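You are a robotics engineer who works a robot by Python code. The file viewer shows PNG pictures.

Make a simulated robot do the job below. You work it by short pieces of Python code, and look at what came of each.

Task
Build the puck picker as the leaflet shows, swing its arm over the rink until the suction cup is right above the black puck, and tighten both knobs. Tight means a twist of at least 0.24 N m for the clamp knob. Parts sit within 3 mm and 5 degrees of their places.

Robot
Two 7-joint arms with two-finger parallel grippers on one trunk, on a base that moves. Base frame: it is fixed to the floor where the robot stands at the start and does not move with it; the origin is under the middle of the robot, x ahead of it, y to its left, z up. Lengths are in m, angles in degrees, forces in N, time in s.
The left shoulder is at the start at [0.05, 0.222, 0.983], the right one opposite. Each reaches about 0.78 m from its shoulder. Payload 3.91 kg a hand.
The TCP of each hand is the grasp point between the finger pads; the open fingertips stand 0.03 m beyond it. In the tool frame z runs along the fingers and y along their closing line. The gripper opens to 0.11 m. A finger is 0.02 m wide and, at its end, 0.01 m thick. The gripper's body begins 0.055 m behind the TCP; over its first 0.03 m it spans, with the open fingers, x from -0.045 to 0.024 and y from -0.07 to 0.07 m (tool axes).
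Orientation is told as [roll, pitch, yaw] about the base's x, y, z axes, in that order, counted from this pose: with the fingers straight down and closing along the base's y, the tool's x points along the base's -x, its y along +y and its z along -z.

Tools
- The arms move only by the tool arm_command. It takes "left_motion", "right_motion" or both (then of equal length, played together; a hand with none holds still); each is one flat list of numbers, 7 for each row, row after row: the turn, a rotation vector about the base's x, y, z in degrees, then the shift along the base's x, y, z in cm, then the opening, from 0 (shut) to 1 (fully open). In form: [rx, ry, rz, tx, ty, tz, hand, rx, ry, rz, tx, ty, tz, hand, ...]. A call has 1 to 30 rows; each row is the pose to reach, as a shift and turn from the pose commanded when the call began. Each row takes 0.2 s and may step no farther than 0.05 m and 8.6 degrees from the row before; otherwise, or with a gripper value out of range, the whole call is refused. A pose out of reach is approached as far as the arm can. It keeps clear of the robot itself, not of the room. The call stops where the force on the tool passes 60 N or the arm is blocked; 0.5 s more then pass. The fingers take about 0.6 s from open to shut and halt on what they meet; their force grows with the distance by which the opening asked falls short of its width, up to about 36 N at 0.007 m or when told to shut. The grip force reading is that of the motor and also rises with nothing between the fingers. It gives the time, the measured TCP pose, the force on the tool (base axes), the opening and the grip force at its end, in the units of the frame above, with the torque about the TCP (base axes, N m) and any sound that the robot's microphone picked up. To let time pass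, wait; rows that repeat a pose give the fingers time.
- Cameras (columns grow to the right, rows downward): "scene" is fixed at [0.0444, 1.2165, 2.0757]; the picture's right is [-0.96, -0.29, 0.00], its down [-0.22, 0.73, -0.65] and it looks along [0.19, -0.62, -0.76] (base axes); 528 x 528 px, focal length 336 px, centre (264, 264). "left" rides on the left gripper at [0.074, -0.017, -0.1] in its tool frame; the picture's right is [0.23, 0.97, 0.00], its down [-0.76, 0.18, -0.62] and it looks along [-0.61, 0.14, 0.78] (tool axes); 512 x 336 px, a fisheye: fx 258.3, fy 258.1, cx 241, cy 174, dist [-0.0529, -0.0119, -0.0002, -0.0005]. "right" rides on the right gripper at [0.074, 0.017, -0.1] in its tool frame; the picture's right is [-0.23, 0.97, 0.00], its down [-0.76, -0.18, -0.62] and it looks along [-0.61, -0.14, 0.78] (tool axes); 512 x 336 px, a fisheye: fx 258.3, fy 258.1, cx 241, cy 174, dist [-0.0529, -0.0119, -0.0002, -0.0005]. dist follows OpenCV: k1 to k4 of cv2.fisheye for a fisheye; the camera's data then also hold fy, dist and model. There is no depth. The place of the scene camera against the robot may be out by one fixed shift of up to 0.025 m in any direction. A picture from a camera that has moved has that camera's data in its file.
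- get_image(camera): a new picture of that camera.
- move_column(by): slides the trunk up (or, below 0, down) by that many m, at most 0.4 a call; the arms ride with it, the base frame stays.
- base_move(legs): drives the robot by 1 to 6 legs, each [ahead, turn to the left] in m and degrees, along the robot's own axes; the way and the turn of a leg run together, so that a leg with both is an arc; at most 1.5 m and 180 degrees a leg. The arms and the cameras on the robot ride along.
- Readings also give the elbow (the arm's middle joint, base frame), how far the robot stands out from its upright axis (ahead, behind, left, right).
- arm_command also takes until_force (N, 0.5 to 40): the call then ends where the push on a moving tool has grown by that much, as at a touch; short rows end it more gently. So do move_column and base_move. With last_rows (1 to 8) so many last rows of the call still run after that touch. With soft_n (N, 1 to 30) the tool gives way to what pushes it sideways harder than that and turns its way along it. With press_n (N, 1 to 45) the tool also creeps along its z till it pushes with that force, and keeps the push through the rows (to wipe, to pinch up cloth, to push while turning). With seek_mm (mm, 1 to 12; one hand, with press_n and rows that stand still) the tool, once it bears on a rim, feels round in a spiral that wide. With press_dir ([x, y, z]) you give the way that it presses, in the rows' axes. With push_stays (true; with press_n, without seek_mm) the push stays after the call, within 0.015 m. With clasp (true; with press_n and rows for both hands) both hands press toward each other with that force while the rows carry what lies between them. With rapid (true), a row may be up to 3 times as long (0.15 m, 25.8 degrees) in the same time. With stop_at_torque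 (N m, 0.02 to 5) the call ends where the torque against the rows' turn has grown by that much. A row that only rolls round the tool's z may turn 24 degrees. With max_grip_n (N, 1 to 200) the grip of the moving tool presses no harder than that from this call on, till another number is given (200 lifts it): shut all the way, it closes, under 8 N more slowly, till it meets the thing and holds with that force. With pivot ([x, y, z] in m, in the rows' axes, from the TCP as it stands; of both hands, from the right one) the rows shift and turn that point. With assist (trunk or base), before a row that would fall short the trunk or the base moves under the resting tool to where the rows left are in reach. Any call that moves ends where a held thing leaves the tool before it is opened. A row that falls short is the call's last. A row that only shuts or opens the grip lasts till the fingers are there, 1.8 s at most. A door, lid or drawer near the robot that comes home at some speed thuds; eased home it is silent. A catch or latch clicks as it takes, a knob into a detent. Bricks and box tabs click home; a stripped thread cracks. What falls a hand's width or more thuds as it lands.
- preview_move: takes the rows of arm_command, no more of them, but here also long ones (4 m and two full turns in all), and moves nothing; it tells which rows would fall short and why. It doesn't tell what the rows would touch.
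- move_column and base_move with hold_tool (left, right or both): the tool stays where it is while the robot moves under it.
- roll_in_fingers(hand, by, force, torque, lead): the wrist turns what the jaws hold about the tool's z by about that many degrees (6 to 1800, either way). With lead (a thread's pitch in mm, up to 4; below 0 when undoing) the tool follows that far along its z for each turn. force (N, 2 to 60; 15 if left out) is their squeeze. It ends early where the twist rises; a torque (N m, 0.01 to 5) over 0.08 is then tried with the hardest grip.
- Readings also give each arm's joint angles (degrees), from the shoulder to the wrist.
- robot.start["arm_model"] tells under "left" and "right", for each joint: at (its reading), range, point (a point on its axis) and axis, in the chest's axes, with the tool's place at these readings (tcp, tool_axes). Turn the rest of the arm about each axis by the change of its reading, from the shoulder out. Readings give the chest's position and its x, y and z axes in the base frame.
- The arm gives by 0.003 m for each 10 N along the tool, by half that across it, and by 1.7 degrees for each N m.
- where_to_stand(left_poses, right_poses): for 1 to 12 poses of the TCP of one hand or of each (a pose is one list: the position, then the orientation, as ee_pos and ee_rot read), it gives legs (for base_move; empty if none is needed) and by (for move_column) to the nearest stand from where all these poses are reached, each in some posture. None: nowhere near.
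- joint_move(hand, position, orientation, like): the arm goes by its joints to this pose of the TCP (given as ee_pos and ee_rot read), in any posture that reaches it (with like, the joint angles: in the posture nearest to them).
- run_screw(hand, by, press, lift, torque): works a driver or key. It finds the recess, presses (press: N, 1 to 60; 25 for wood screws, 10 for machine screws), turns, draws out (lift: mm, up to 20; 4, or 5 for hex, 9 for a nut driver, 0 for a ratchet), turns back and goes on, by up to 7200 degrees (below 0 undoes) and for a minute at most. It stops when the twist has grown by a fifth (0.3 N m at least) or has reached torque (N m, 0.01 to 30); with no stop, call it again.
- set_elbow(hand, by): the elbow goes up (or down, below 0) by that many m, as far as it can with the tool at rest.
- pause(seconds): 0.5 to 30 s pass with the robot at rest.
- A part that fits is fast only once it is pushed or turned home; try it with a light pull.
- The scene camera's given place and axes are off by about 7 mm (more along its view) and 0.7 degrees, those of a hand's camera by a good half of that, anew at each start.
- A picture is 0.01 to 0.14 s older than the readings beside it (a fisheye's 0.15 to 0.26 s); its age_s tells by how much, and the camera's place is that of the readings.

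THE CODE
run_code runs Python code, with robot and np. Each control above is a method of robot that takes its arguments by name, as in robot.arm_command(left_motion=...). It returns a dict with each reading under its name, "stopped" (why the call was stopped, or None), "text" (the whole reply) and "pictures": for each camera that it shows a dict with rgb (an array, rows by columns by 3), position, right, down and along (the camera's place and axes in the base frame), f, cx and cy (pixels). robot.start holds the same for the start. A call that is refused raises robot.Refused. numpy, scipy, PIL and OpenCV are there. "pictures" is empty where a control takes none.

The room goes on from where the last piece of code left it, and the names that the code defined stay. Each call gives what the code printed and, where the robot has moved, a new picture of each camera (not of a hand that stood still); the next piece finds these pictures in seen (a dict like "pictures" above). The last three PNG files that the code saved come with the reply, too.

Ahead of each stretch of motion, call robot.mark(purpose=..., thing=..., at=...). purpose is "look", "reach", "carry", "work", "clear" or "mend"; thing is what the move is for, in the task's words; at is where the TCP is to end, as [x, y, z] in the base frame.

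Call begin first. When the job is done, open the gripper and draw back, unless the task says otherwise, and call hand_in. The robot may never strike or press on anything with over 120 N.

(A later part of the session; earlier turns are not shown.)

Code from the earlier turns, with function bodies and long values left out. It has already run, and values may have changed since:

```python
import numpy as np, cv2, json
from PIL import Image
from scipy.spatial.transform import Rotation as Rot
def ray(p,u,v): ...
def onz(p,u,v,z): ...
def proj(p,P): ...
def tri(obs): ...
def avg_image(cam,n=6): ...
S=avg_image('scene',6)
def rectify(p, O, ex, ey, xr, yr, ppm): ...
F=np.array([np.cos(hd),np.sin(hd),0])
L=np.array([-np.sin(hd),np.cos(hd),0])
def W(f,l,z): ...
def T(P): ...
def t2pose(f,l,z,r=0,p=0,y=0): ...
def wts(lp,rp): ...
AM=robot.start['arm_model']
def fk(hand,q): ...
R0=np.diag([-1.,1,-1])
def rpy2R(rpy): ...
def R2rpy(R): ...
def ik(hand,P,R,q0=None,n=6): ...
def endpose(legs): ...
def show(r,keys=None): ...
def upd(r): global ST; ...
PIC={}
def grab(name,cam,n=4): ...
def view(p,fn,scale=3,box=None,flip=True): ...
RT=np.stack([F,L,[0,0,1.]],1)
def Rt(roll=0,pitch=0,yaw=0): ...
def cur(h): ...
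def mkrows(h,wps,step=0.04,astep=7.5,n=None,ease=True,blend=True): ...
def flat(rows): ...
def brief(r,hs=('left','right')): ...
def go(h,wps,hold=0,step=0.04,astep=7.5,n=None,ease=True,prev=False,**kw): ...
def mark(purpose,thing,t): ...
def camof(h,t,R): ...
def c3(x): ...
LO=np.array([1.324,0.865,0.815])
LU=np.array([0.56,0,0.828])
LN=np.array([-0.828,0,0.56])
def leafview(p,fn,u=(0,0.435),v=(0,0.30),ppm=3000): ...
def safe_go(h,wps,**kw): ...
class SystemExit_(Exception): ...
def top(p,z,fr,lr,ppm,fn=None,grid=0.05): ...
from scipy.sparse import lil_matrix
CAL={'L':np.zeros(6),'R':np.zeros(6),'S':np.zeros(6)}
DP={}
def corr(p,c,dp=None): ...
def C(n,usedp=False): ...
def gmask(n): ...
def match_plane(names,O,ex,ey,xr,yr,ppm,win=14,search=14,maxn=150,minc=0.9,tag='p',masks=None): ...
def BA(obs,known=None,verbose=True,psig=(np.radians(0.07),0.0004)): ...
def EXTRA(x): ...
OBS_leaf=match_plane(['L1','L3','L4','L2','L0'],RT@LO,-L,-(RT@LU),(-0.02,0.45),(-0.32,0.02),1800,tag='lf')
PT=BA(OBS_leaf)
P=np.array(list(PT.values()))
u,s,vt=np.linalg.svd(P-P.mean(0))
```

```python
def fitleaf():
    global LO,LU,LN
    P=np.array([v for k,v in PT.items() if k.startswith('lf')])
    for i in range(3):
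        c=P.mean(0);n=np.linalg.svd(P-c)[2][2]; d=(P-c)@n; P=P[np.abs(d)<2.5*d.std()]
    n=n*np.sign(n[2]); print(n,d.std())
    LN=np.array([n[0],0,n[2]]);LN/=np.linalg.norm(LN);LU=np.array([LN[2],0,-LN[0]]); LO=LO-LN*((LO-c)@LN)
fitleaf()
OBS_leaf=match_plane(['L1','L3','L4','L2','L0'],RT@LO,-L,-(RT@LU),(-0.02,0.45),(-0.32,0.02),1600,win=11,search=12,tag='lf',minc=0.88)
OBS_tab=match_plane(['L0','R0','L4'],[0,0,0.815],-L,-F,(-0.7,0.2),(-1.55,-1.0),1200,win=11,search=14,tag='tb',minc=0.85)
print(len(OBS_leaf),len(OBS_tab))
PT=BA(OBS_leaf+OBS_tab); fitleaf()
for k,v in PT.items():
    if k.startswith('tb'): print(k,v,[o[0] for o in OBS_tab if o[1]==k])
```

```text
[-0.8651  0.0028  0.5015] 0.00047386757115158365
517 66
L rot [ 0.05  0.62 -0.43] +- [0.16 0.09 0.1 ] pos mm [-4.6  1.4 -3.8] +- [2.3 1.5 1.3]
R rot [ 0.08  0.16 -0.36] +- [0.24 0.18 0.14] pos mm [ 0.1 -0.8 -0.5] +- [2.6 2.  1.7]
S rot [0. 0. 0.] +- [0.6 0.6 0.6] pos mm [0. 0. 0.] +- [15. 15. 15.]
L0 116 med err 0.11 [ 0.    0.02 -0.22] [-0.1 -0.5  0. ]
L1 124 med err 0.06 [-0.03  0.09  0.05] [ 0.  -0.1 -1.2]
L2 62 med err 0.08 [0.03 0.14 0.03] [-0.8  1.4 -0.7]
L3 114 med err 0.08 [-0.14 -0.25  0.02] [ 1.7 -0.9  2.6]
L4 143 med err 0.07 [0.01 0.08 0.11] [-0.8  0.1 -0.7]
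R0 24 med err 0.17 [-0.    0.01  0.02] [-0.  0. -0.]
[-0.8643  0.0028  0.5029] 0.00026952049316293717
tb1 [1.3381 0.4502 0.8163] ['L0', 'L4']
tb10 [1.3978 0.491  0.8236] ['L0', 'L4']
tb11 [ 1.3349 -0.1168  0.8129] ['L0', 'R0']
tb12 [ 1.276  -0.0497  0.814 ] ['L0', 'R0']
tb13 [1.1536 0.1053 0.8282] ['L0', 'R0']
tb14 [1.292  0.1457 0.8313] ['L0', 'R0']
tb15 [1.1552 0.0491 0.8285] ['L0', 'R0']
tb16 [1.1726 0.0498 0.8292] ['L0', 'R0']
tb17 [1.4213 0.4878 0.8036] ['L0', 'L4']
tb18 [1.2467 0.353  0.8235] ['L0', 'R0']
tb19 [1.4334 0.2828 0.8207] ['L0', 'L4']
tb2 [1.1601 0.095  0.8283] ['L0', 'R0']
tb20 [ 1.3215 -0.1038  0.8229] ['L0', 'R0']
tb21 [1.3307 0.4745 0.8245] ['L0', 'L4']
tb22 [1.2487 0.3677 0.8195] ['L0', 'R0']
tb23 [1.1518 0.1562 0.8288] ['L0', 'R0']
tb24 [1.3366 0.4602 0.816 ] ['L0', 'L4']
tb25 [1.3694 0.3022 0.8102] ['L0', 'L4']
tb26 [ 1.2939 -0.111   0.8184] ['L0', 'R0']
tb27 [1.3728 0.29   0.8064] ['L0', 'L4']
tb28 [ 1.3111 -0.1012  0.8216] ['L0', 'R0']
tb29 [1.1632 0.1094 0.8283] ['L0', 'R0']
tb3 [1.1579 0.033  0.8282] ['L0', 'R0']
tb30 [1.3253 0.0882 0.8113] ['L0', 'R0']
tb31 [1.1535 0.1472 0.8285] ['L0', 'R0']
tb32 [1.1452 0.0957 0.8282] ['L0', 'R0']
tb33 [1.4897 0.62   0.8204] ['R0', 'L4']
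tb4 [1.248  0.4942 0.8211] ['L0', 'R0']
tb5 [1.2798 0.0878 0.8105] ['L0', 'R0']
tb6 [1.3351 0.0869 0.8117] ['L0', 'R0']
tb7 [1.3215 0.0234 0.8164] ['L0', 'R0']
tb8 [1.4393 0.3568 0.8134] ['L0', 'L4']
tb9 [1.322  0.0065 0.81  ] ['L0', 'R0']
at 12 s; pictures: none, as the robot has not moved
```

```python
def chestP(t,F0=0.80,L0=0.356,cz=0.982): return np.array([t[0]-F0,t[1]-L0,t[2]-cz])
def ikt(h,t,rpy,dz=0,F0=0.80,L0=0.356,q0=None,n=4):
    return ik(h,chestP(t,F0,L0,0.982+dz),RT.T@Rt(*rpy),q0,n)
tests=[('right',(1.295,0.315,0.85),(0,0,-90)),('right',(1.295,0.315,0.85),(0,0,90)),('right',(1.14,0.30,0.86),(0,0,90)),('right',(1.14,0.30,0.86),(0,0,-90)),('right',(1.2,0.30,1.03),(0,0,0)),
('right',(1.435,-0.08,0.84),(0,-20,-20)),('right',(1.48,0.055,0.84),(0,-25,0)),('right',(0.99,0.08,0.84),(0,0,60)),('right',(1.03,0.29,0.86),(0,0,90)),('right',(1.03,0.42,0.86),(0,0,90)),('right',(1.03,0.42,0.86),(0,-25,70)),('right',(1.307,-0.02,1.15),(0,0,0)),('right',(1.03,0.29,1.12),(0,0,60)),('left',(0.95,0.565,0.86),(0,0,-60))]
for h,t,rpy in tests:
    print(h,t,rpy,[round(ikt(h,t,rpy,dz)[0],1) for dz in (0,0.1,0.17,0.25)])
for px in [(341,265),(343,258),(345,275),(354,290),(320,222),(342,240)]:
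    d=ray(S,*px);o=S['position'];print(px,[np.round(o+d*(y-o[1])/d[1],3) for y in(0.15,0.08)])
```

```text
right (1.295, 0.315, 0.85) (0, 0, -90) [np.float64(0.0), np.float64(0.0), np.float64(0.0), np.float64(0.0)]
right (1.295, 0.315, 0.85) (0, 0, 90) [np.float64(0.4), np.float64(0.3), np.float64(67.6), np.float64(4.8)]
right (1.14, 0.3, 0.86) (0, 0, 90) [np.float64(0.3), np.float64(0.0), np.float64(4.2), np.float64(18.1)]
right (1.14, 0.3, 0.86) (0, 0, -90) [np.float64(0.3), np.float64(0.3), np.float64(0.0), np.float64(0.0)]
right (1.2, 0.3, 1.03) (0, 0, 0) [np.float64(47.8), np.float64(33.8), np.float64(34.3), np.float64(0.4)]
right (1.435, -0.08, 0.84) (0, -20, -20) [np.float64(0.0), np.float64(7.6), np.float64(0.0), np.float64(8.5)]
right (1.48, 0.055, 0.84) (0, -25, 0) [np.float64(18.3), np.float64(0.0), np.float64(0.0), np.float64(8.7)]
right (0.99, 0.08, 0.84) (0, 0, 60) [np.float64(47.9), np.float64(46.2), np.float64(22.4), np.float64(0.0)]
right (1.03, 0.29, 0.86) (0, 0, 90) [np.float64(0.0), np.float64(0.0), np.float64(20.3), np.float64(61.4)]
right (1.03, 0.42, 0.86) (0, 0, 90) [np.float64(2.3), np.float64(4.4), np.float64(33.1), np.float64(48.7)]
right (1.03, 0.42, 0.86) (0, -25, 70) [np.float64(0.0), np.float64(4.5), np.float64(0.3), np.float64(0.0)]
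right (1.307, -0.02, 1.15) (0, 0, 0) [np.float64(13.7), np.float64(0.0), np.float64(0.0), np.float64(0.0)]
right (1.03, 0.29, 1.12) (0, 0, 60) [np.float64(26.7), np.float64(13.6), np.float64(11.4), np.float64(6.3)]
left (0.95, 0.565, 0.86) (0, 0, -60) [np.float64(78.9), np.float64(84.3), np.float64(61.7), np.float64(12.0)]
(341, 265) [array([-0.002,  0.15 ,  0.885]), array([-0.005,  0.08 ,  0.807])]
(343, 258) [array([-0.003,  0.15 ,  0.934]), array([-0.006,  0.08 ,  0.859])]
(345, 275) [array([-0.033,  0.15 ,  0.821]), array([-0.038,  0.08 ,  0.739])]
(354, 290) [array([-0.095,  0.15 ,  0.725]), array([-0.104,  0.08 ,  0.636])]
(320, 222) [array([0.126, 0.15 , 1.119]), array([0.132, 0.08 , 1.056])]
(342, 240) [array([0.021, 0.15 , 1.043]), array([0.02 , 0.08 , 0.975])]
at 12 s; pictures: none, as the robot has not moved
```

```python
def axes0(hand):
    m=AM[hand]; R=np.eye(3); ax=[]
    for i in range(7):
        a=np.array(m['axis'][i]); a=a/np.linalg.norm(a); ax.append(R@a); R=R@Rot.from_rotvec(a*np.radians(-m['at'][i])).as_matrix()
    return np.round(ax),np.round(fk(hand,np.zeros(7))[1]),np.round(fk(hand,np.zeros(7))[2],3)
for h in('left','right'): print(axes0(h))
```

```text
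(array([[ 0., -1.,  0.],
       [ 1.,  0.,  0.],
       [-0.,  0.,  1.],
       [ 0., -1.,  0.],
       [-0., -0.,  1.],
       [ 0., -1., -0.],
       [-0., -0.,  1.]]), array([[-1., -0.,  0.],
       [-0.,  1.,  0.],
       [-0.,  0., -1.]]), array([[ 0.05 ,  0.158,  0.   ],
       [ 0.05 ,  0.222,  0.   ],
       [ 0.05 ,  0.222, -0.089],
       [ 0.07 ,  0.222, -0.298],
       [ 0.05 ,  0.222, -0.39 ],
       [ 0.05 ,  0.222, -0.586],
       [ 0.05 ,  0.222, -0.641]]))
(array([[ 0., -1.,  0.],
       [-1.,  0., -0.],
       [ 0., -0., -1.],
       [ 0., -1.,  0.],
       [-0., -0., -1.],
       [ 0., -1.,  0.],
       [-0., -0., -1.]]), array([[-1., -0., -0.],
       [-0.,  1., -0.],
       [ 0., -0., -1.]]), array([[ 0.05 , -0.158,  0.   ],
       [ 0.05 , -0.222,  0.   ],
       [ 0.05 , -0.222, -0.089],
       [ 0.07 , -0.222, -0.298],
       [ 0.05 , -0.222, -0.39 ],
       [ 0.05 , -0.222, -0.586],
       [ 0.05 , -0.222, -0.641]]))
at 12 s; pictures: none, as the robot has not moved
```

```python
import warnings; warnings.filterwarnings('ignore')
from scipy.optimize import brentq
LOQ,HIQ=np.array(AM['left']['range']).T
def iks(h,P,R,nphi=72):
    s=1 if h=='left' else -1
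    Sh=np.array([0.05,0.2222*s,0]); Wp=P-0.19*R[:,2]; v=Wp-Sh; d=np.linalg.norm(v)
    u=np.array([0.02,0,-0.2976]); w=np.array([-0.02,0,-0.288])
    g=lambda q4:u+Rot.from_euler('y',-q4).apply(w)
    if d>0.5868 or d<0.05: return np.zeros((0,7)),np.zeros((0,3))
    q4=brentq(lambda q:np.linalg.norm(g(q))-d,np.radians(7.8),np.pi)
    Ra=Rot.align_vectors([v],[g(q4)])[0]; ph=np.linspace(0,2*np.pi,nphi,endpoint=False)
    Rs=Rot.from_rotvec(ph[:,None]*v/d)*Ra
    e=Rs.as_euler('YXZ',degrees=True); e2=np.c_[e[:,0]+180,180-e[:,1],e[:,2]+180]
    wv=((Rs*Rot.from_euler('y',-q4)).inv()*Rot.from_matrix(R@R0)).as_euler('ZYZ',degrees=True); w2=np.c_[wv[:,0]+180,-wv[:,1],wv[:,2]+180]
    out=[];el=[]
    for a in(e,e2):
        for b in(wv,w2):
            q=np.c_[-a[:,0],s*a[:,1],s*a[:,2],np.full(nphi,np.degrees(q4)),s*b[:,0],-b[:,1],s*b[:,2]]
            out.append((q+180)%360-180); el.append(Sh+Rs.apply(u))
    q=np.vstack(out);el=np.vstack(el); ok=((q>=LOQ)&(q<=HIQ)).all(1)
    return q[ok],el[ok]
def reach(h,t,rpy,dz=0,F0=0.80,L0=0.356,same=True,R=None):
    q,el=iks(h,chestP(t,F0,L0,0.982+dz),RT.T@(Rt(*rpy) if R is None else R))
    if same and len(q):
        k=(q[:,5]>0) if h=='left' else (q[:,5]<0); q=q[k];el=el[k]
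    if not len(q): return None
    mg=np.minimum(q-LOQ,HIQ-q).min(1); i=mg.argmax(); return round(float(mg[i])),np.round(q[i]).astype(int).tolist(),np.round(el[i],2).tolist()
q,el=iks('right',np.array(AM['right']['tcp']),R0); print(q[np.abs(q-AM['right']['at']).sum(1).argmin()])
for h,t,rpy in tests:
    print(h,t,rpy)
    for dz in (0,0.1,0.2): print('    ',dz,reach(h,t,rpy,dz),'| any',(reach(h,t,rpy,dz,same=False) or [None])[0])
```

```text
[ -2.1718 123.8085  27.2927 114.6094 130.7184 -94.8175  35.4523]
right (1.295, 0.315, 0.85) (0, 0, -90)
     0 (27, [117, 11, -120, 77, 123, -75, 145], [0.32, -0.26, 0.12]) | any 35
     0.1 (24, [106, 10, -123, 77, 114, -65, 148], [0.34, -0.26, 0.07]) | any 37
     0.2 (26, [65, 13, -78, 71, 65, -87, 146], [0.32, -0.27, -0.12]) | any 36
right (1.295, 0.315, 0.85) (0, 0, 90)
     0 (35, [111, 13, -111, 77, 114, -80, -32], [0.33, -0.27, 0.1]) | any 35
     0.1 (37, [94, 15, -105, 77, 97, -78, -29], [0.34, -0.28, 0.02]) | any 37
     0.2 (36, [77, 13, -97, 71, 81, -76, -31], [0.34, -0.27, -0.07]) | any 36
right (1.14, 0.3, 0.86) (0, 0, 90)
     0 (27, [128, 23, -116, 117, 119, -68, -10], [0.28, -0.32, 0.17]) | any 27
     0.1 (26, [113, 21, -120, 118, 101, -61, -1], [0.32, -0.31, 0.1]) | any 26
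     0.2 (32, [85, 24, -112, 112, 77, -70, 2], [0.33, -0.33, -0.03]) | any 32
right (1.14, 0.3, 0.86) (0, 0, -90)
     0 (13, [143, 13, -131, 117, 135, -54, 159], [0.24, -0.28, 0.22]) | any 27
     0.1 (6, [133, 4, -141, 118, 124, -37, 166], [0.28, -0.23, 0.19]) | any 26
     0.2 (7, [41, 22, -64, 112, 49, -108, 163], [0.24, -0.32, -0.21]) | any 32
right (1.2, 0.3, 1.03) (0, 0, 0)
     0 (25, [142, 17, -116, 86, 139, -90, 57], [0.23, -0.29, 0.22]) | any 25
     0.1 (33, [128, 22, -110, 99, 124, -82, 68], [0.28, -0.32, 0.17]) | any 33
     0.2 (38, [113, 23, -109, 105, 108, -76, 76], [0.31, -0.32, 0.1]) | any 38
right (1.435, -0.08, 0.84) (0, -20, -20)
     0 (41, [99, 41, -102, 43, 92, -72, 23], [0.29, -0.4, 0.03]) | any 41
     0.1 (40, [89, 40, -105, 42, 93, -60, 24], [0.29, -0.4, -0.01]) | any 40
     0.2 (22, [60, 21, -7, 24, 15, -65, 4], [0.3, -0.33, -0.12]) | any 22
right (1.48, 0.055, 0.84) (0, -25, 0)
     0 (43, [98, 30, -102, 45, 94, -65, 16], [0.32, -0.35, 0.03]) | any 43
     0.1 (41, [87, 29, -101, 43, 90, -55, 16], [0.32, -0.35, -0.02]) | any 41
     0.2 (23, [61, 9, -3, 25, 10, -61, -8], [0.32, -0.27, -0.13]) | any 23
right (0.99, 0.08, 0.84) (0, 0, 60)
     0 None | any None
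     0.1 None | any None
     0.2 None | any None
right (1.03, 0.29, 0.86) (0, 0, 90)
     0 (6, [163, 7, -132, 138, 152, -39, -22], [0.15, -0.24, 0.28]) | any 6
     0.1 (5, [153, -15, -142, 139, 149, -12, -20], [0.19, -0.13, 0.25]) | any 5
     0.2 (11, [105, 8, -135, 133, 70, -49, 36], [0.34, -0.25, 0.06]) | any 11
right (1.03, 0.42, 0.86) (0, 0, 90)
     0 (23, [110, 0, -90, 116, 109, -82, 24], [0.33, -0.2, 0.1]) | any 23
     0.1 (23, [86, 0, -94, 117, 85, -88, 28], [0.35, -0.2, -0.02]) | any 23
     0.2 (24, [66, 1, -99, 111, 64, -90, 22], [0.32, -0.21, -0.12]) | any 24
right (1.03, 0.42, 0.86) (0, -25, 70)
     0 (10, [159, -2, -121, 134, 126, -13, 35], [0.17, -0.19, 0.27]) | any 10
     0.1 (10, [136, -12, -127, 134, 48, -22, 104], [0.26, -0.14, 0.2]) | any 10
     0.2 (18, [96, -2, -129, 126, 39, -48, 82], [0.35, -0.2, 0.02]) | any 18
right (1.307, -0.02, 1.15) (0, 0, 0)
     0 None | any None
     0.1 (17, [136, -2, 130, 50, -146, -97, -34], [0.27, -0.22, 0.2]) | any 17
     0.2 (20, [128, 47, -124, 68, 115, -95, 14], [0.23, -0.43, 0.12]) | any 20
right (1.03, 0.29, 1.12) (0, 0, 60)
     0 (12, [153, 26, -92, 100, 151, -103, 21], [0.18, -0.34, 0.25]) | any 12
     0.1 (22, [141, 30, -90, 119, 142, -91, 30], [0.22, -0.35, 0.21]) | any 22
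     0.2 (11, [158, 21, -119, 133, 145, -60, 18], [0.16, -0.31, 0.26]) | any 11
left (0.95, 0.565, 0.86) (0, 0, -60)
     0 None | any None
     0.1 None | any None
     0.2 None | any None
at 12 s; pictures: none, as the robot has not moved
```

```python
mark('clear','leaflet',T(ST['left_ee_pos'])+[0,0,0.12])
r=upd(robot.move_column(by=0.12)); brief(r); print(T(r['chest position']),r['stands out'],r['robot x, y, heading'])
grab('L5','left',5);grab('R1','right',5)
top(C('R1'),0.81,(0.9,1.55),(-0.22,0.55),1700,'a.png');
```

```text
left T [1.3295 0.5346 1.0611] rpy [  5.9 -36.2  -9.4] F [-0.3 -0.3  0.8] M [-0.01  0.   -0.01] gap 0.1099 gf 0.0 q [113.5, 45.3, -98.4, 106.3, -104.4, 76.3, -123.7]
right T [1.1123 0.0439 1.1217] rpy [ 0.   0.  -0.4] F [-0.5 -0.5  0. ] M [-0.05 -0.04 -0.03] gap 0.1102 gf 0.0 q [-0.8, 125.4, 24.9, 114.7, 131.8, -93.3, 34.3]
[0.799  0.3575 1.1036] [0.56, 0.293, 0.484, 0.535] [0.8805, -0.0429, -27.6]
at 15 s; pictures: scene, right, left, a.png
```

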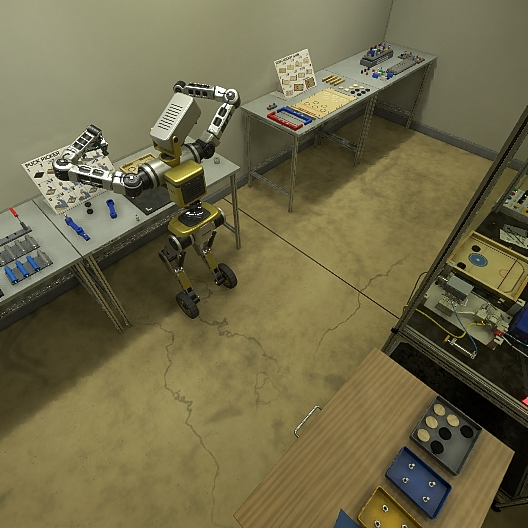

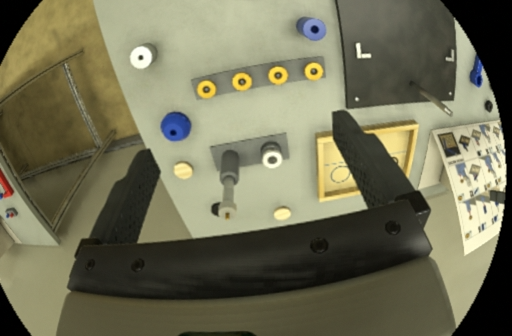

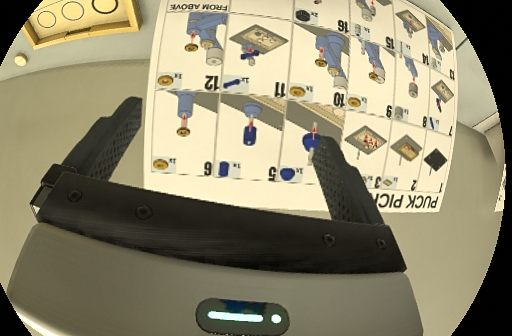

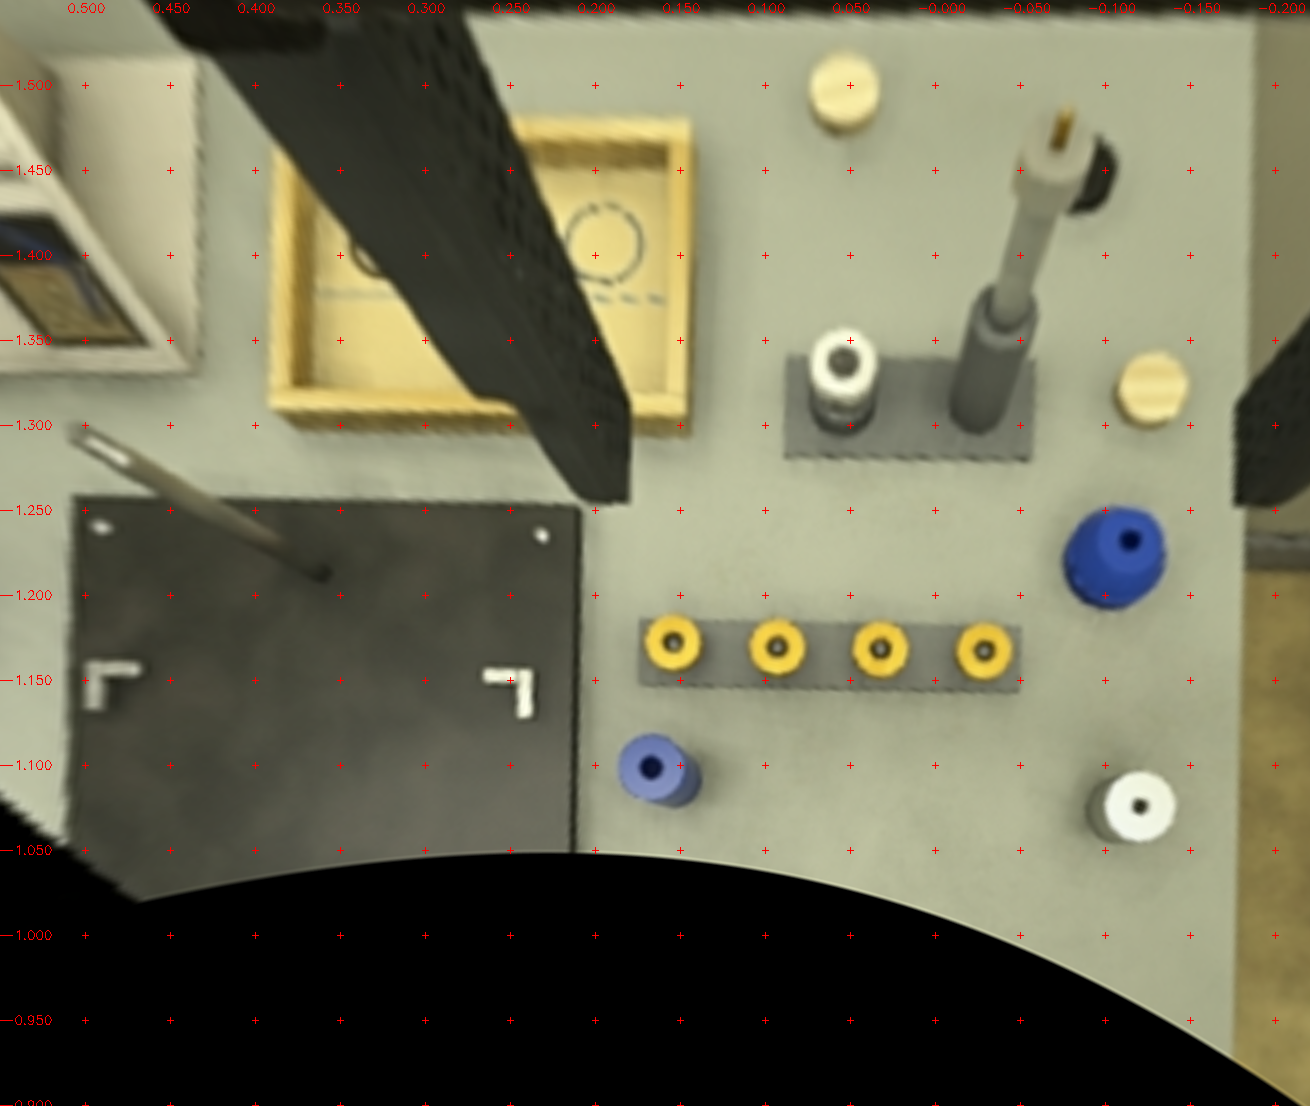

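```python
leafview(C('L5'),'a.png',(0.19,0.44),(0.08,0.29),5000)
def chest():
    A=np.array(ST['chest axes'],float); 
    A=A if abs(A[1,0]-F[1])<0.3 else A.T
    return np.array(ST['chest position']),A
def fkT(h,q):
    c,A=chest(); p,R,pts=fk(h,q); return T(c+A@p),A@R,[T(c+A@x) for x in pts]
def ikT(h,t,R):
    c,A=chest(); return iks(h,A.T@(RT@np.array(t)-c),A.T@R)
tW=(1.13,0.66,0.99);RW=Rt(0,-33,-90)
q,el=ikT('left',tW,RW); k=q[:,5]<0; print(q[k][::3].round())
q0=np.array(ST['left_joint angles'])
```

```text
[[  18.   59.   12.  118.  106. -112.  -49.]
 [  13.   72.    9.  118.  113.  -99.  -53.]
 [   3.   84.   10.  118.  120.  -88.  -59.]
 [ 153.    4.  143.  118. -138.  -68. -154.]
 [ 144.   -5.  135.  118. -128.  -77. -164.]
 [ 135.  -13.  125.  118. -119.  -88. -171.]
 [  10.  101.   -8.  118.  131.  -74.  -69.]
 [   4.  114.  -10.  118.  143.  -65.  -79.]
 [  -2.  126.  -13.  118.  156.  -58.  -92.]]
at 15 s; pictures: a.png
```

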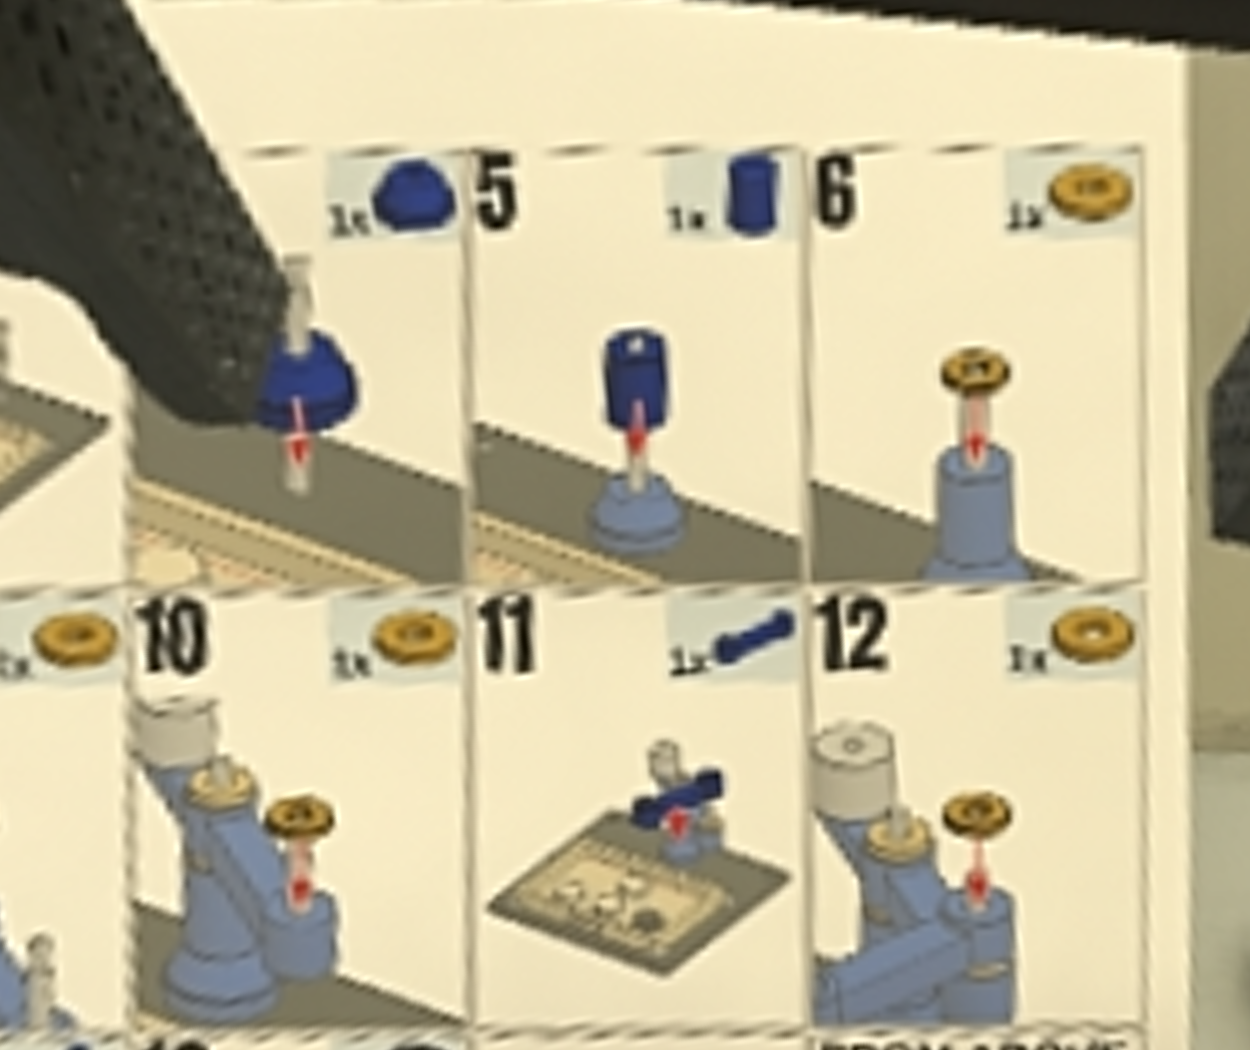

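```python
for tW,rp in [((1.14,0.68,1.05),(0,-25,-70)),((1.12,0.66,1.05),(0,-25,-55)),((1.14,0.68,1.03),(0,-30,-60))]:
    RW=Rt(*rp); q,el=ikT('left',tW,RW); k=q[:,5]<0; q=q[k]; d=np.abs(q[:,:3]-q0[:3]).sum(1); o=np.argsort(d)[:3]
    print(tW,rp); print(q[o].round()); print(proj(camof('left',tW,RW),[W(1.206,.355,.945),W(1.145,.48,.82),W(0.985,.48,.82),W(0.985,.24,.82),W(1.145,.24,.82)]).round())
    for s in np.linspace(0,1,9):
        p,R,pts=fkT('left',q0+(q[o[0]]-q0)*s); print('   ',p.round(3),T(R[:,2]).round(2),pts[3].round(2))
```

```text
(1.14, 0.68, 1.05) (0, -25, -70)
[[  44.   88.  -18.  118.  116.  -93.  -35.]
 [  33.   67.    6.  118.  106. -113.  -27.]
 [  32.   71.    4.  118.  108. -109.  -28.]]
[[183. 193.]
 [191.  88.]
 [104.  54.]
 [ 93. 128.]
 [153. 150.]]
    [1.328 0.535 1.061] [ 0.6  0.  -0.8] [1.06 0.78 1.19]
    [1.282 0.449 1.072] [ 0.36 -0.6  -0.71] [1.05 0.8  1.16]
    [1.263 0.421 1.155] [ 0.29 -0.93 -0.25] [1.03 0.81 1.13]
    [1.288 0.469 1.238] [ 0.46 -0.86  0.22] [1.01 0.83 1.1 ]
    [1.331 0.564 1.262] [ 0.75 -0.55  0.36] [0.99 0.84 1.09]
    [1.354 0.653 1.215] [ 0.96 -0.26  0.11] [0.96 0.86 1.08]
    [1.329 0.699 1.135] [ 0.93 -0.15 -0.34] [0.93 0.87 1.08]
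    [1.252 0.699 1.069] [ 0.63 -0.25 -0.73] [0.9  0.87 1.09]
    [1.14 0.68 1.05] [ 0.14 -0.4  -0.91] [0.88 0.88 1.1 ]
(1.12, 0.66, 1.05) (0, -25, -55)
[[  95.   93.  -67.  128.  114.  -87.  -15.]
 [ 167.   94. -138.  128.  112.  -91.  -13.]
 [  53.   96.  -28.  128.  117.  -83.  -17.]]
[[152. 182.]
 [180.  74.]
 [ 99.  22.]
 [ 63. 100.]
 [120. 132.]]
    [1.328 0.535 1.061] [ 0.6  0.  -0.8] [1.06 0.78 1.19]
    [1.279 0.462 1.073] [ 0.39 -0.54 -0.75] [1.04 0.8  1.17]
    [1.25  0.426 1.146] [ 0.29 -0.88 -0.37] [1.02 0.82 1.16]
    [1.258 0.449 1.231] [ 0.41 -0.91  0.07] [1.   0.83 1.15]
    [1.291 0.519 1.272] [ 0.68 -0.68  0.28] [0.97 0.85 1.14]
    [1.316 0.599 1.246] [ 0.91 -0.38  0.14] [0.95 0.86 1.13]
    [1.301 0.654 1.172] [ 0.94 -0.21 -0.25] [0.92 0.87 1.12]
    [1.232 0.669 1.092] [ 0.7  -0.23 -0.68] [0.89 0.88 1.11]
    [1.12 0.66 1.05] [ 0.24 -0.35 -0.91] [0.85 0.88 1.11]
(1.14, 0.68, 1.03) (0, -30, -60)
[[ 133.   96. -111.  123.  114.  -84.  -29.]
 [  89.   96.  -70.  123.  116.  -80.  -30.]
 [ 162.   98. -137.  123.  111.  -88.  -27.]]
[[152. 179.]
 [172.  72.]
 [ 84.  30.]
 [ 65. 103.]
 [124. 129.]]
    [1.328 0.535 1.061] [ 0.6  0.  -0.8] [1.06 0.78 1.19]
    [1.286 0.48  1.072] [ 0.41 -0.48 -0.78] [1.03 0.8  1.19]
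    [1.264 0.45  1.138] [ 0.36 -0.82 -0.45] [1.01 0.82 1.18]
    [1.277 0.473 1.218] [ 0.49 -0.87 -0.03] [0.98 0.84 1.17]
    [1.31  0.548 1.262] [ 0.75 -0.64  0.2 ] [0.95 0.85 1.16]
    [1.331 0.64  1.238] [ 0.95 -0.3   0.1 ] [0.93 0.86 1.15]
    [1.313 0.703 1.159] [ 0.95 -0.1  -0.29] [0.9  0.87 1.13]
    [1.245 0.71  1.074] [ 0.7  -0.18 -0.69] [0.87 0.88 1.11]
    [1.14 0.68 1.03] [ 0.25 -0.43 -0.87] [0.85 0.88 1.09]
at 15 s; pictures: none, as the robot has not moved
```

```python
def jmove(h,t,R,like=None):
    kw=dict(hand=h,position=[float(x) for x in RT@np.array(t)],orientation=[float(x) for x in R2rpy(R)])
    if like is not None: kw['like']=[float(x) for x in like]
    r=upd(robot.joint_move(**kw)); brief(r,(h,)); return r
tW=(1.14,0.68,1.05);RW=Rt(0,-25,-70)
mark('clear','leaflet',tW)
jmove('left',tW,RW,[44,85,-18,118,116,-93,-35])
grab('L6','left',5)
view(PIC['L6'],'a.png',3,(0,0,512,240));
```

```text
left T [1.1401 0.6799 1.0511] rpy [ -0.1 -25.1 -69.7] F [-0.1 -0.2  0.5] M [-0.02 -0.   -0.05] gap 0.1099 gf 0.1 q [65.2, 88.5, -39.0, 117.5, 117.5, -93.1, -34.6]
at 20 s; pictures: scene, left, a.png
```

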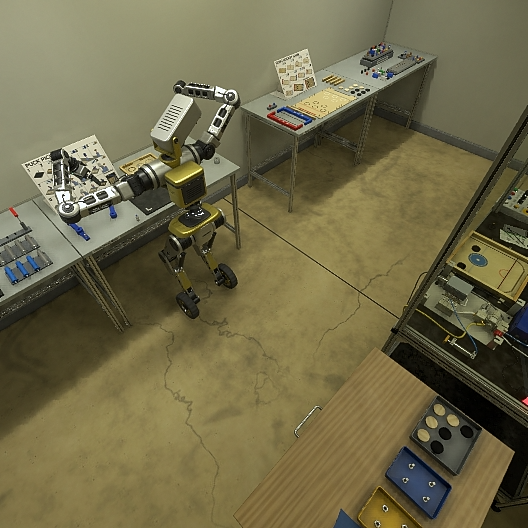

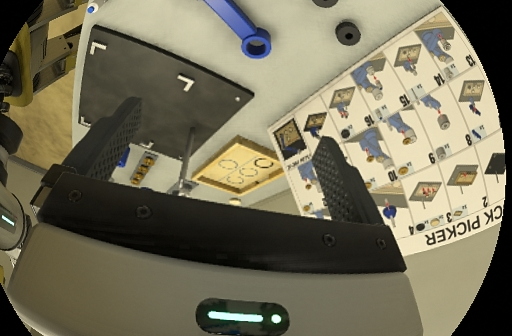

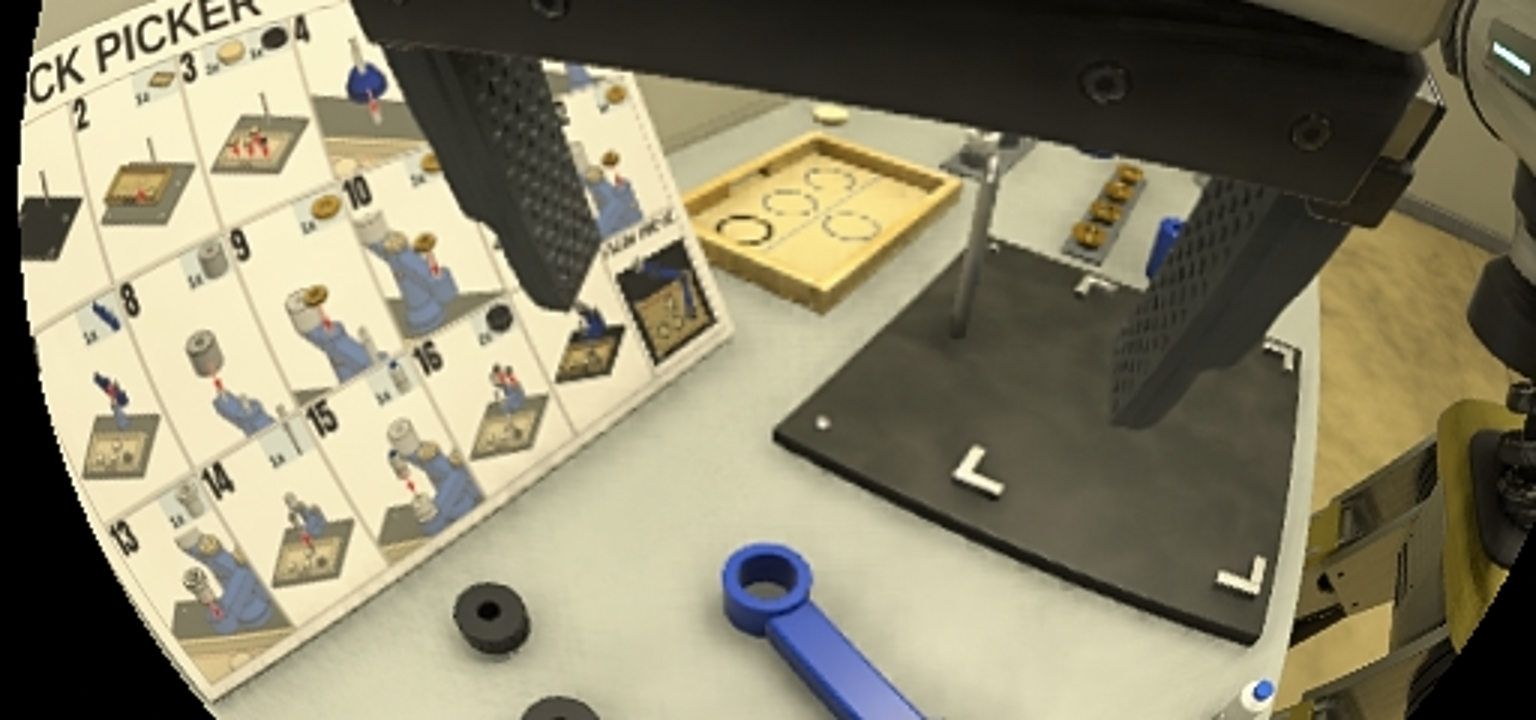

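```python
mark('reach','rink',(1.374,0.152,0.852))
safe_go('right',[((1.374,0.152,0.925),Rt(0,0,-1),0.4)])
grab('R2','right',5)
view(PIC['R2'],'a.png',3,(0,0,512,260),False);
```

```text
NOT RUN: right hand would fall short: row 9, 10, 11 (row 9: joint 1, 2 at its end (1 is at the shoulder); short by 0.014 m and 0.0 degrees; another posture of the arm reaches the last pose; with assist the robot looks for a place from which the rows are in reach)
Traceback (most recent call last):
  File "code26", line 3, in <module>
    safe_go('right',[((1.374,0.152,0.925),Rt(0,0,-1),0.4)])
    ~~~~~~~^^^^^^^^^^^^^^^^^^^^^^^^^^^^^^^^^^^^^^^^^^^^^^^^
  File "code13", line 6, in safe_go
    if 'every row is in reach' not in t: print('NOT RUN:',t); raise SystemExit_('reach')
                                                              ^^^^^^^^^^^^^^^^^^^^^^^^^^
SystemExit_: reach
at 20 s; pictures: scene
```

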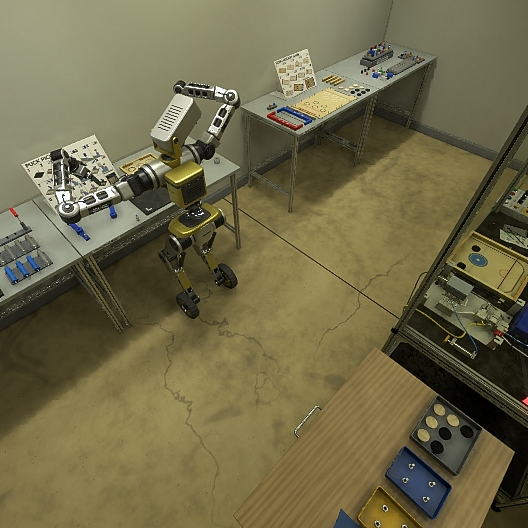

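```python
tP=(1.374,0.152,0.935);RP=Rt(0,0,-1)
q0=np.array(ST['right_joint angles']);q,el=ikT('right',tP,RP);k=(q[:,5]<0)&(q[:,1]<90);print(q[k].round())
qq=q[k][np.abs(q[k][:,2]+105).argmin()]
for s in np.linspace(0,1,11):
    p,R,pts=fkT('right',q0+(qq-q0)*s); print('   ',p.round(3),T(R[:,2]).round(2),pts[3].round(2),pts[5].round(2))
```

```text
[[  70.  -21.   37.   60.  -47. -115.  -19.]
 [  71.  -23.   42.   60.  -52. -113.  -20.]
 [ 115.  -22.  141.   60. -133.  -71.  -19.]
 [ 117.  -20.  146.   60. -138.  -69.  -17.]
 [ 117.   15. -146.   60.  141.  -69.   22.]
 [ 115.   17. -141.   60.  136.  -70.   24.]
 [ 114.   19. -137.   60.  131.  -72.   26.]
 [ 112.   20. -132.   60.  126.  -74.   27.]
 [ 110.   22. -127.   60.  121.  -76.   29.]
 [ 108.   23. -121.   60.  117.  -78.   30.]
 [ 105.   24. -116.   60.  112.  -81.   31.]
 [ 103.   25. -111.   60.  108.  -83.   32.]
 [ 100.   26. -105.   60.  103.  -86.   32.]
 [  98.   27. -100.   60.   99.  -88.   33.]
 [  95.   27.  -94.   60.   95.  -91.   33.]
 [  92.   27.  -88.   60.   90.  -93.   33.]
 [  89.   27.  -83.   60.   86.  -96.   33.]
 [  87.   26.  -77.   60.   82.  -98.   33.]
 [  84.   26.  -72.   60.   77. -101.   32.]
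 [  81.   25.  -66.   60.   73. -103.   32.]
 [  79.   24.  -61.   60.   68. -105.   31.]
 [  77.   22.  -56.   60.   64. -108.   30.]
 [  75.   21.  -51.   60.   59. -110.   29.]
 [  73.   19.  -45.   60.   54. -112.   27.]
 [  71.   18.  -41.   60.   49. -114.   25.]]
    [1.112 0.044 1.123] [-0.  0. -1.] [ 0.87 -0.1   1.28] [1.11 0.04 1.31]
    [ 1.124 -0.01   1.114] [ 0.08  0.17 -0.98] [ 0.84 -0.13  1.23] [ 1.11 -0.04  1.3 ]
    [ 1.137 -0.049  1.084] [ 0.14  0.33 -0.93] [ 0.84 -0.15  1.18] [ 1.11 -0.11  1.26]
    [ 1.157 -0.066  1.042] [ 0.16  0.46 -0.87] [ 0.85 -0.16  1.13] [ 1.13 -0.15  1.21]
    [ 1.186 -0.057  0.996] [ 0.14  0.56 -0.82] [ 0.88 -0.16  1.09] [ 1.16 -0.16  1.15]
    [ 1.22  -0.027  0.955] [ 0.08  0.62 -0.78] [ 0.92 -0.15  1.06] [ 1.2  -0.14  1.1 ]
    [1.254 0.019 0.924] [ 0.    0.63 -0.78] [ 0.97 -0.13  1.04] [ 1.25 -0.1   1.07]
    [1.285 0.068 0.905] [-0.07  0.57 -0.82] [ 1.02 -0.1   1.04] [ 1.3  -0.04  1.06]
    [1.313 0.111 0.899] [-0.12  0.44 -0.89] [ 1.06 -0.07  1.06] [1.34 0.03 1.07]
    [1.342 0.14  0.907] [-0.1   0.25 -0.96] [ 1.1  -0.03  1.1 ] [1.36 0.09 1.09]
    [1.374 0.152 0.935] [ 0. -0. -1.] [1.12 0.02 1.14] [1.37 0.15 1.12]
at 20 s; pictures: none, as the robot has not moved
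```

```python
for tP in [(1.33,0.152,1.08),(1.30,0.152,1.06)]:
  q,el=ikT('right',tP,RP);k=(q[:,5]<0)&(q[:,1]<90)&(q[:,2]<0)
  qq=q[k][np.abs(q[k][:,2]+110).argmin()];print(qq.round())
  for s in np.linspace(0,1,9):
    p,R,pts=fkT('right',q0+(qq-q0)*s); print('   ',p.round(3),T(R[:,2]).round(2),pts[3].round(2),pts[5].round(2))
X,e=tri([(C('R1'),228,217.5),(C('L0'),0,0)][:1]+[(C('S'),180.6,131.0)]);print(T(X),e)
```

```text
[ 120.   28. -111.   66.  116.  -96.   35.]
    [1.112 0.044 1.123] [-0.  0. -1.] [ 0.87 -0.1   1.28] [1.11 0.04 1.31]
    [ 1.117 -0.017  1.116] [ 0.09  0.22 -0.97] [ 0.83 -0.14  1.22] [ 1.1  -0.06  1.3 ]
    [ 1.132 -0.048  1.084] [ 0.14  0.43 -0.89] [ 0.83 -0.16  1.16] [ 1.11 -0.13  1.25]
    [ 1.163 -0.042  1.045] [ 0.12  0.59 -0.8 ] [ 0.87 -0.16  1.1 ] [ 1.14 -0.15  1.2 ]
    [ 1.204 -0.004  1.016] [ 0.04  0.67 -0.74] [ 0.92 -0.15  1.07] [ 1.2  -0.13  1.16]
    [1.245 0.052 1.005] [-0.07  0.65 -0.75] [ 0.98 -0.13  1.07] [ 1.26 -0.07  1.15]
    [1.278 0.108 1.01 ] [-0.14  0.53 -0.84] [ 1.04 -0.09  1.1 ] [1.3  0.01 1.17]
    [1.305 0.144 1.032] [-0.12  0.31 -0.94] [ 1.08 -0.05  1.16] [1.33 0.09 1.21]
    [1.33  0.152 1.08 ] [ 0. -0. -1.] [1.08 0.01 1.23] [1.33 0.15 1.27]
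[ 122.   34. -112.   79.  116.  -92.   41.]
    [1.112 0.044 1.123] [-0.  0. -1.] [ 0.87 -0.1   1.28] [1.11 0.04 1.31]
    [ 1.114 -0.012  1.113] [ 0.08  0.21 -0.97] [ 0.83 -0.14  1.23] [ 1.1  -0.05  1.3 ]
    [ 1.126 -0.038  1.083] [ 0.13  0.4  -0.91] [ 0.83 -0.16  1.16] [ 1.1  -0.11  1.26]
    [ 1.153 -0.03   1.047] [ 0.12  0.55 -0.83] [ 0.86 -0.16  1.11] [ 1.13 -0.13  1.2 ]
    [1.189 0.008 1.021] [ 0.05  0.63 -0.77] [ 0.91 -0.16  1.08] [ 1.18 -0.11  1.17]
    [1.225 0.063 1.01 ] [-0.05  0.62 -0.78] [ 0.97 -0.14  1.08] [ 1.23 -0.06  1.16]
    [1.253 0.115 1.012] [-0.12  0.51 -0.85] [ 1.02 -0.11  1.11] [1.28 0.02 1.17]
    [1.276 0.148 1.026] [-0.11  0.29 -0.95] [ 1.06 -0.07  1.16] [1.3  0.09 1.21]
    [1.3   0.152 1.06 ] [ 0. -0. -1.] [ 1.07 -0.02  1.23] [1.3  0.15 1.25]
[ 1.3286 -0.0216  0.9595] [[3.2, 3.3], [1.0, 0.5]]
at 20 s; pictures: none, as the robot has not moved
```

```python
jmove('right',(1.30,0.152,1.07),RP,[122,34,-112,79,116,-92,41])
safe_go('right',[((1.374,0.152,0.925),Rt(0,0,-1),0.4)])
grab('R2','right',5)
view(PIC['R2'],'a.png',3,(0,0,512,260),False);
```

```text
right T [1.3016 0.1517 1.07  ] rpy [ 0.3  0.  -1. ] F [ 0.8  0.5 -0.6] M [ 0.   -0.02  0.01] gap 0.1102 gf 0.1 q [119.2, 34.7, -105.5, 77.7, 113.0, -96.7, 41.8]
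right T [1.3723 0.1522 0.9255] rpy [-0.3 -0.1 -1.1] F [ 0.9  0.8 -0.1] M [-0.01  0.03  0.01] gap 0.0441 gf 0.1 q [102.0, 25.9, -110.5, 61.0, 106.6, -82.3, 32.7]
  > right joints allow a turn about the tool's z of: [140.0, -200.0]
at 27 s; pictures: scene, right, a.png
```

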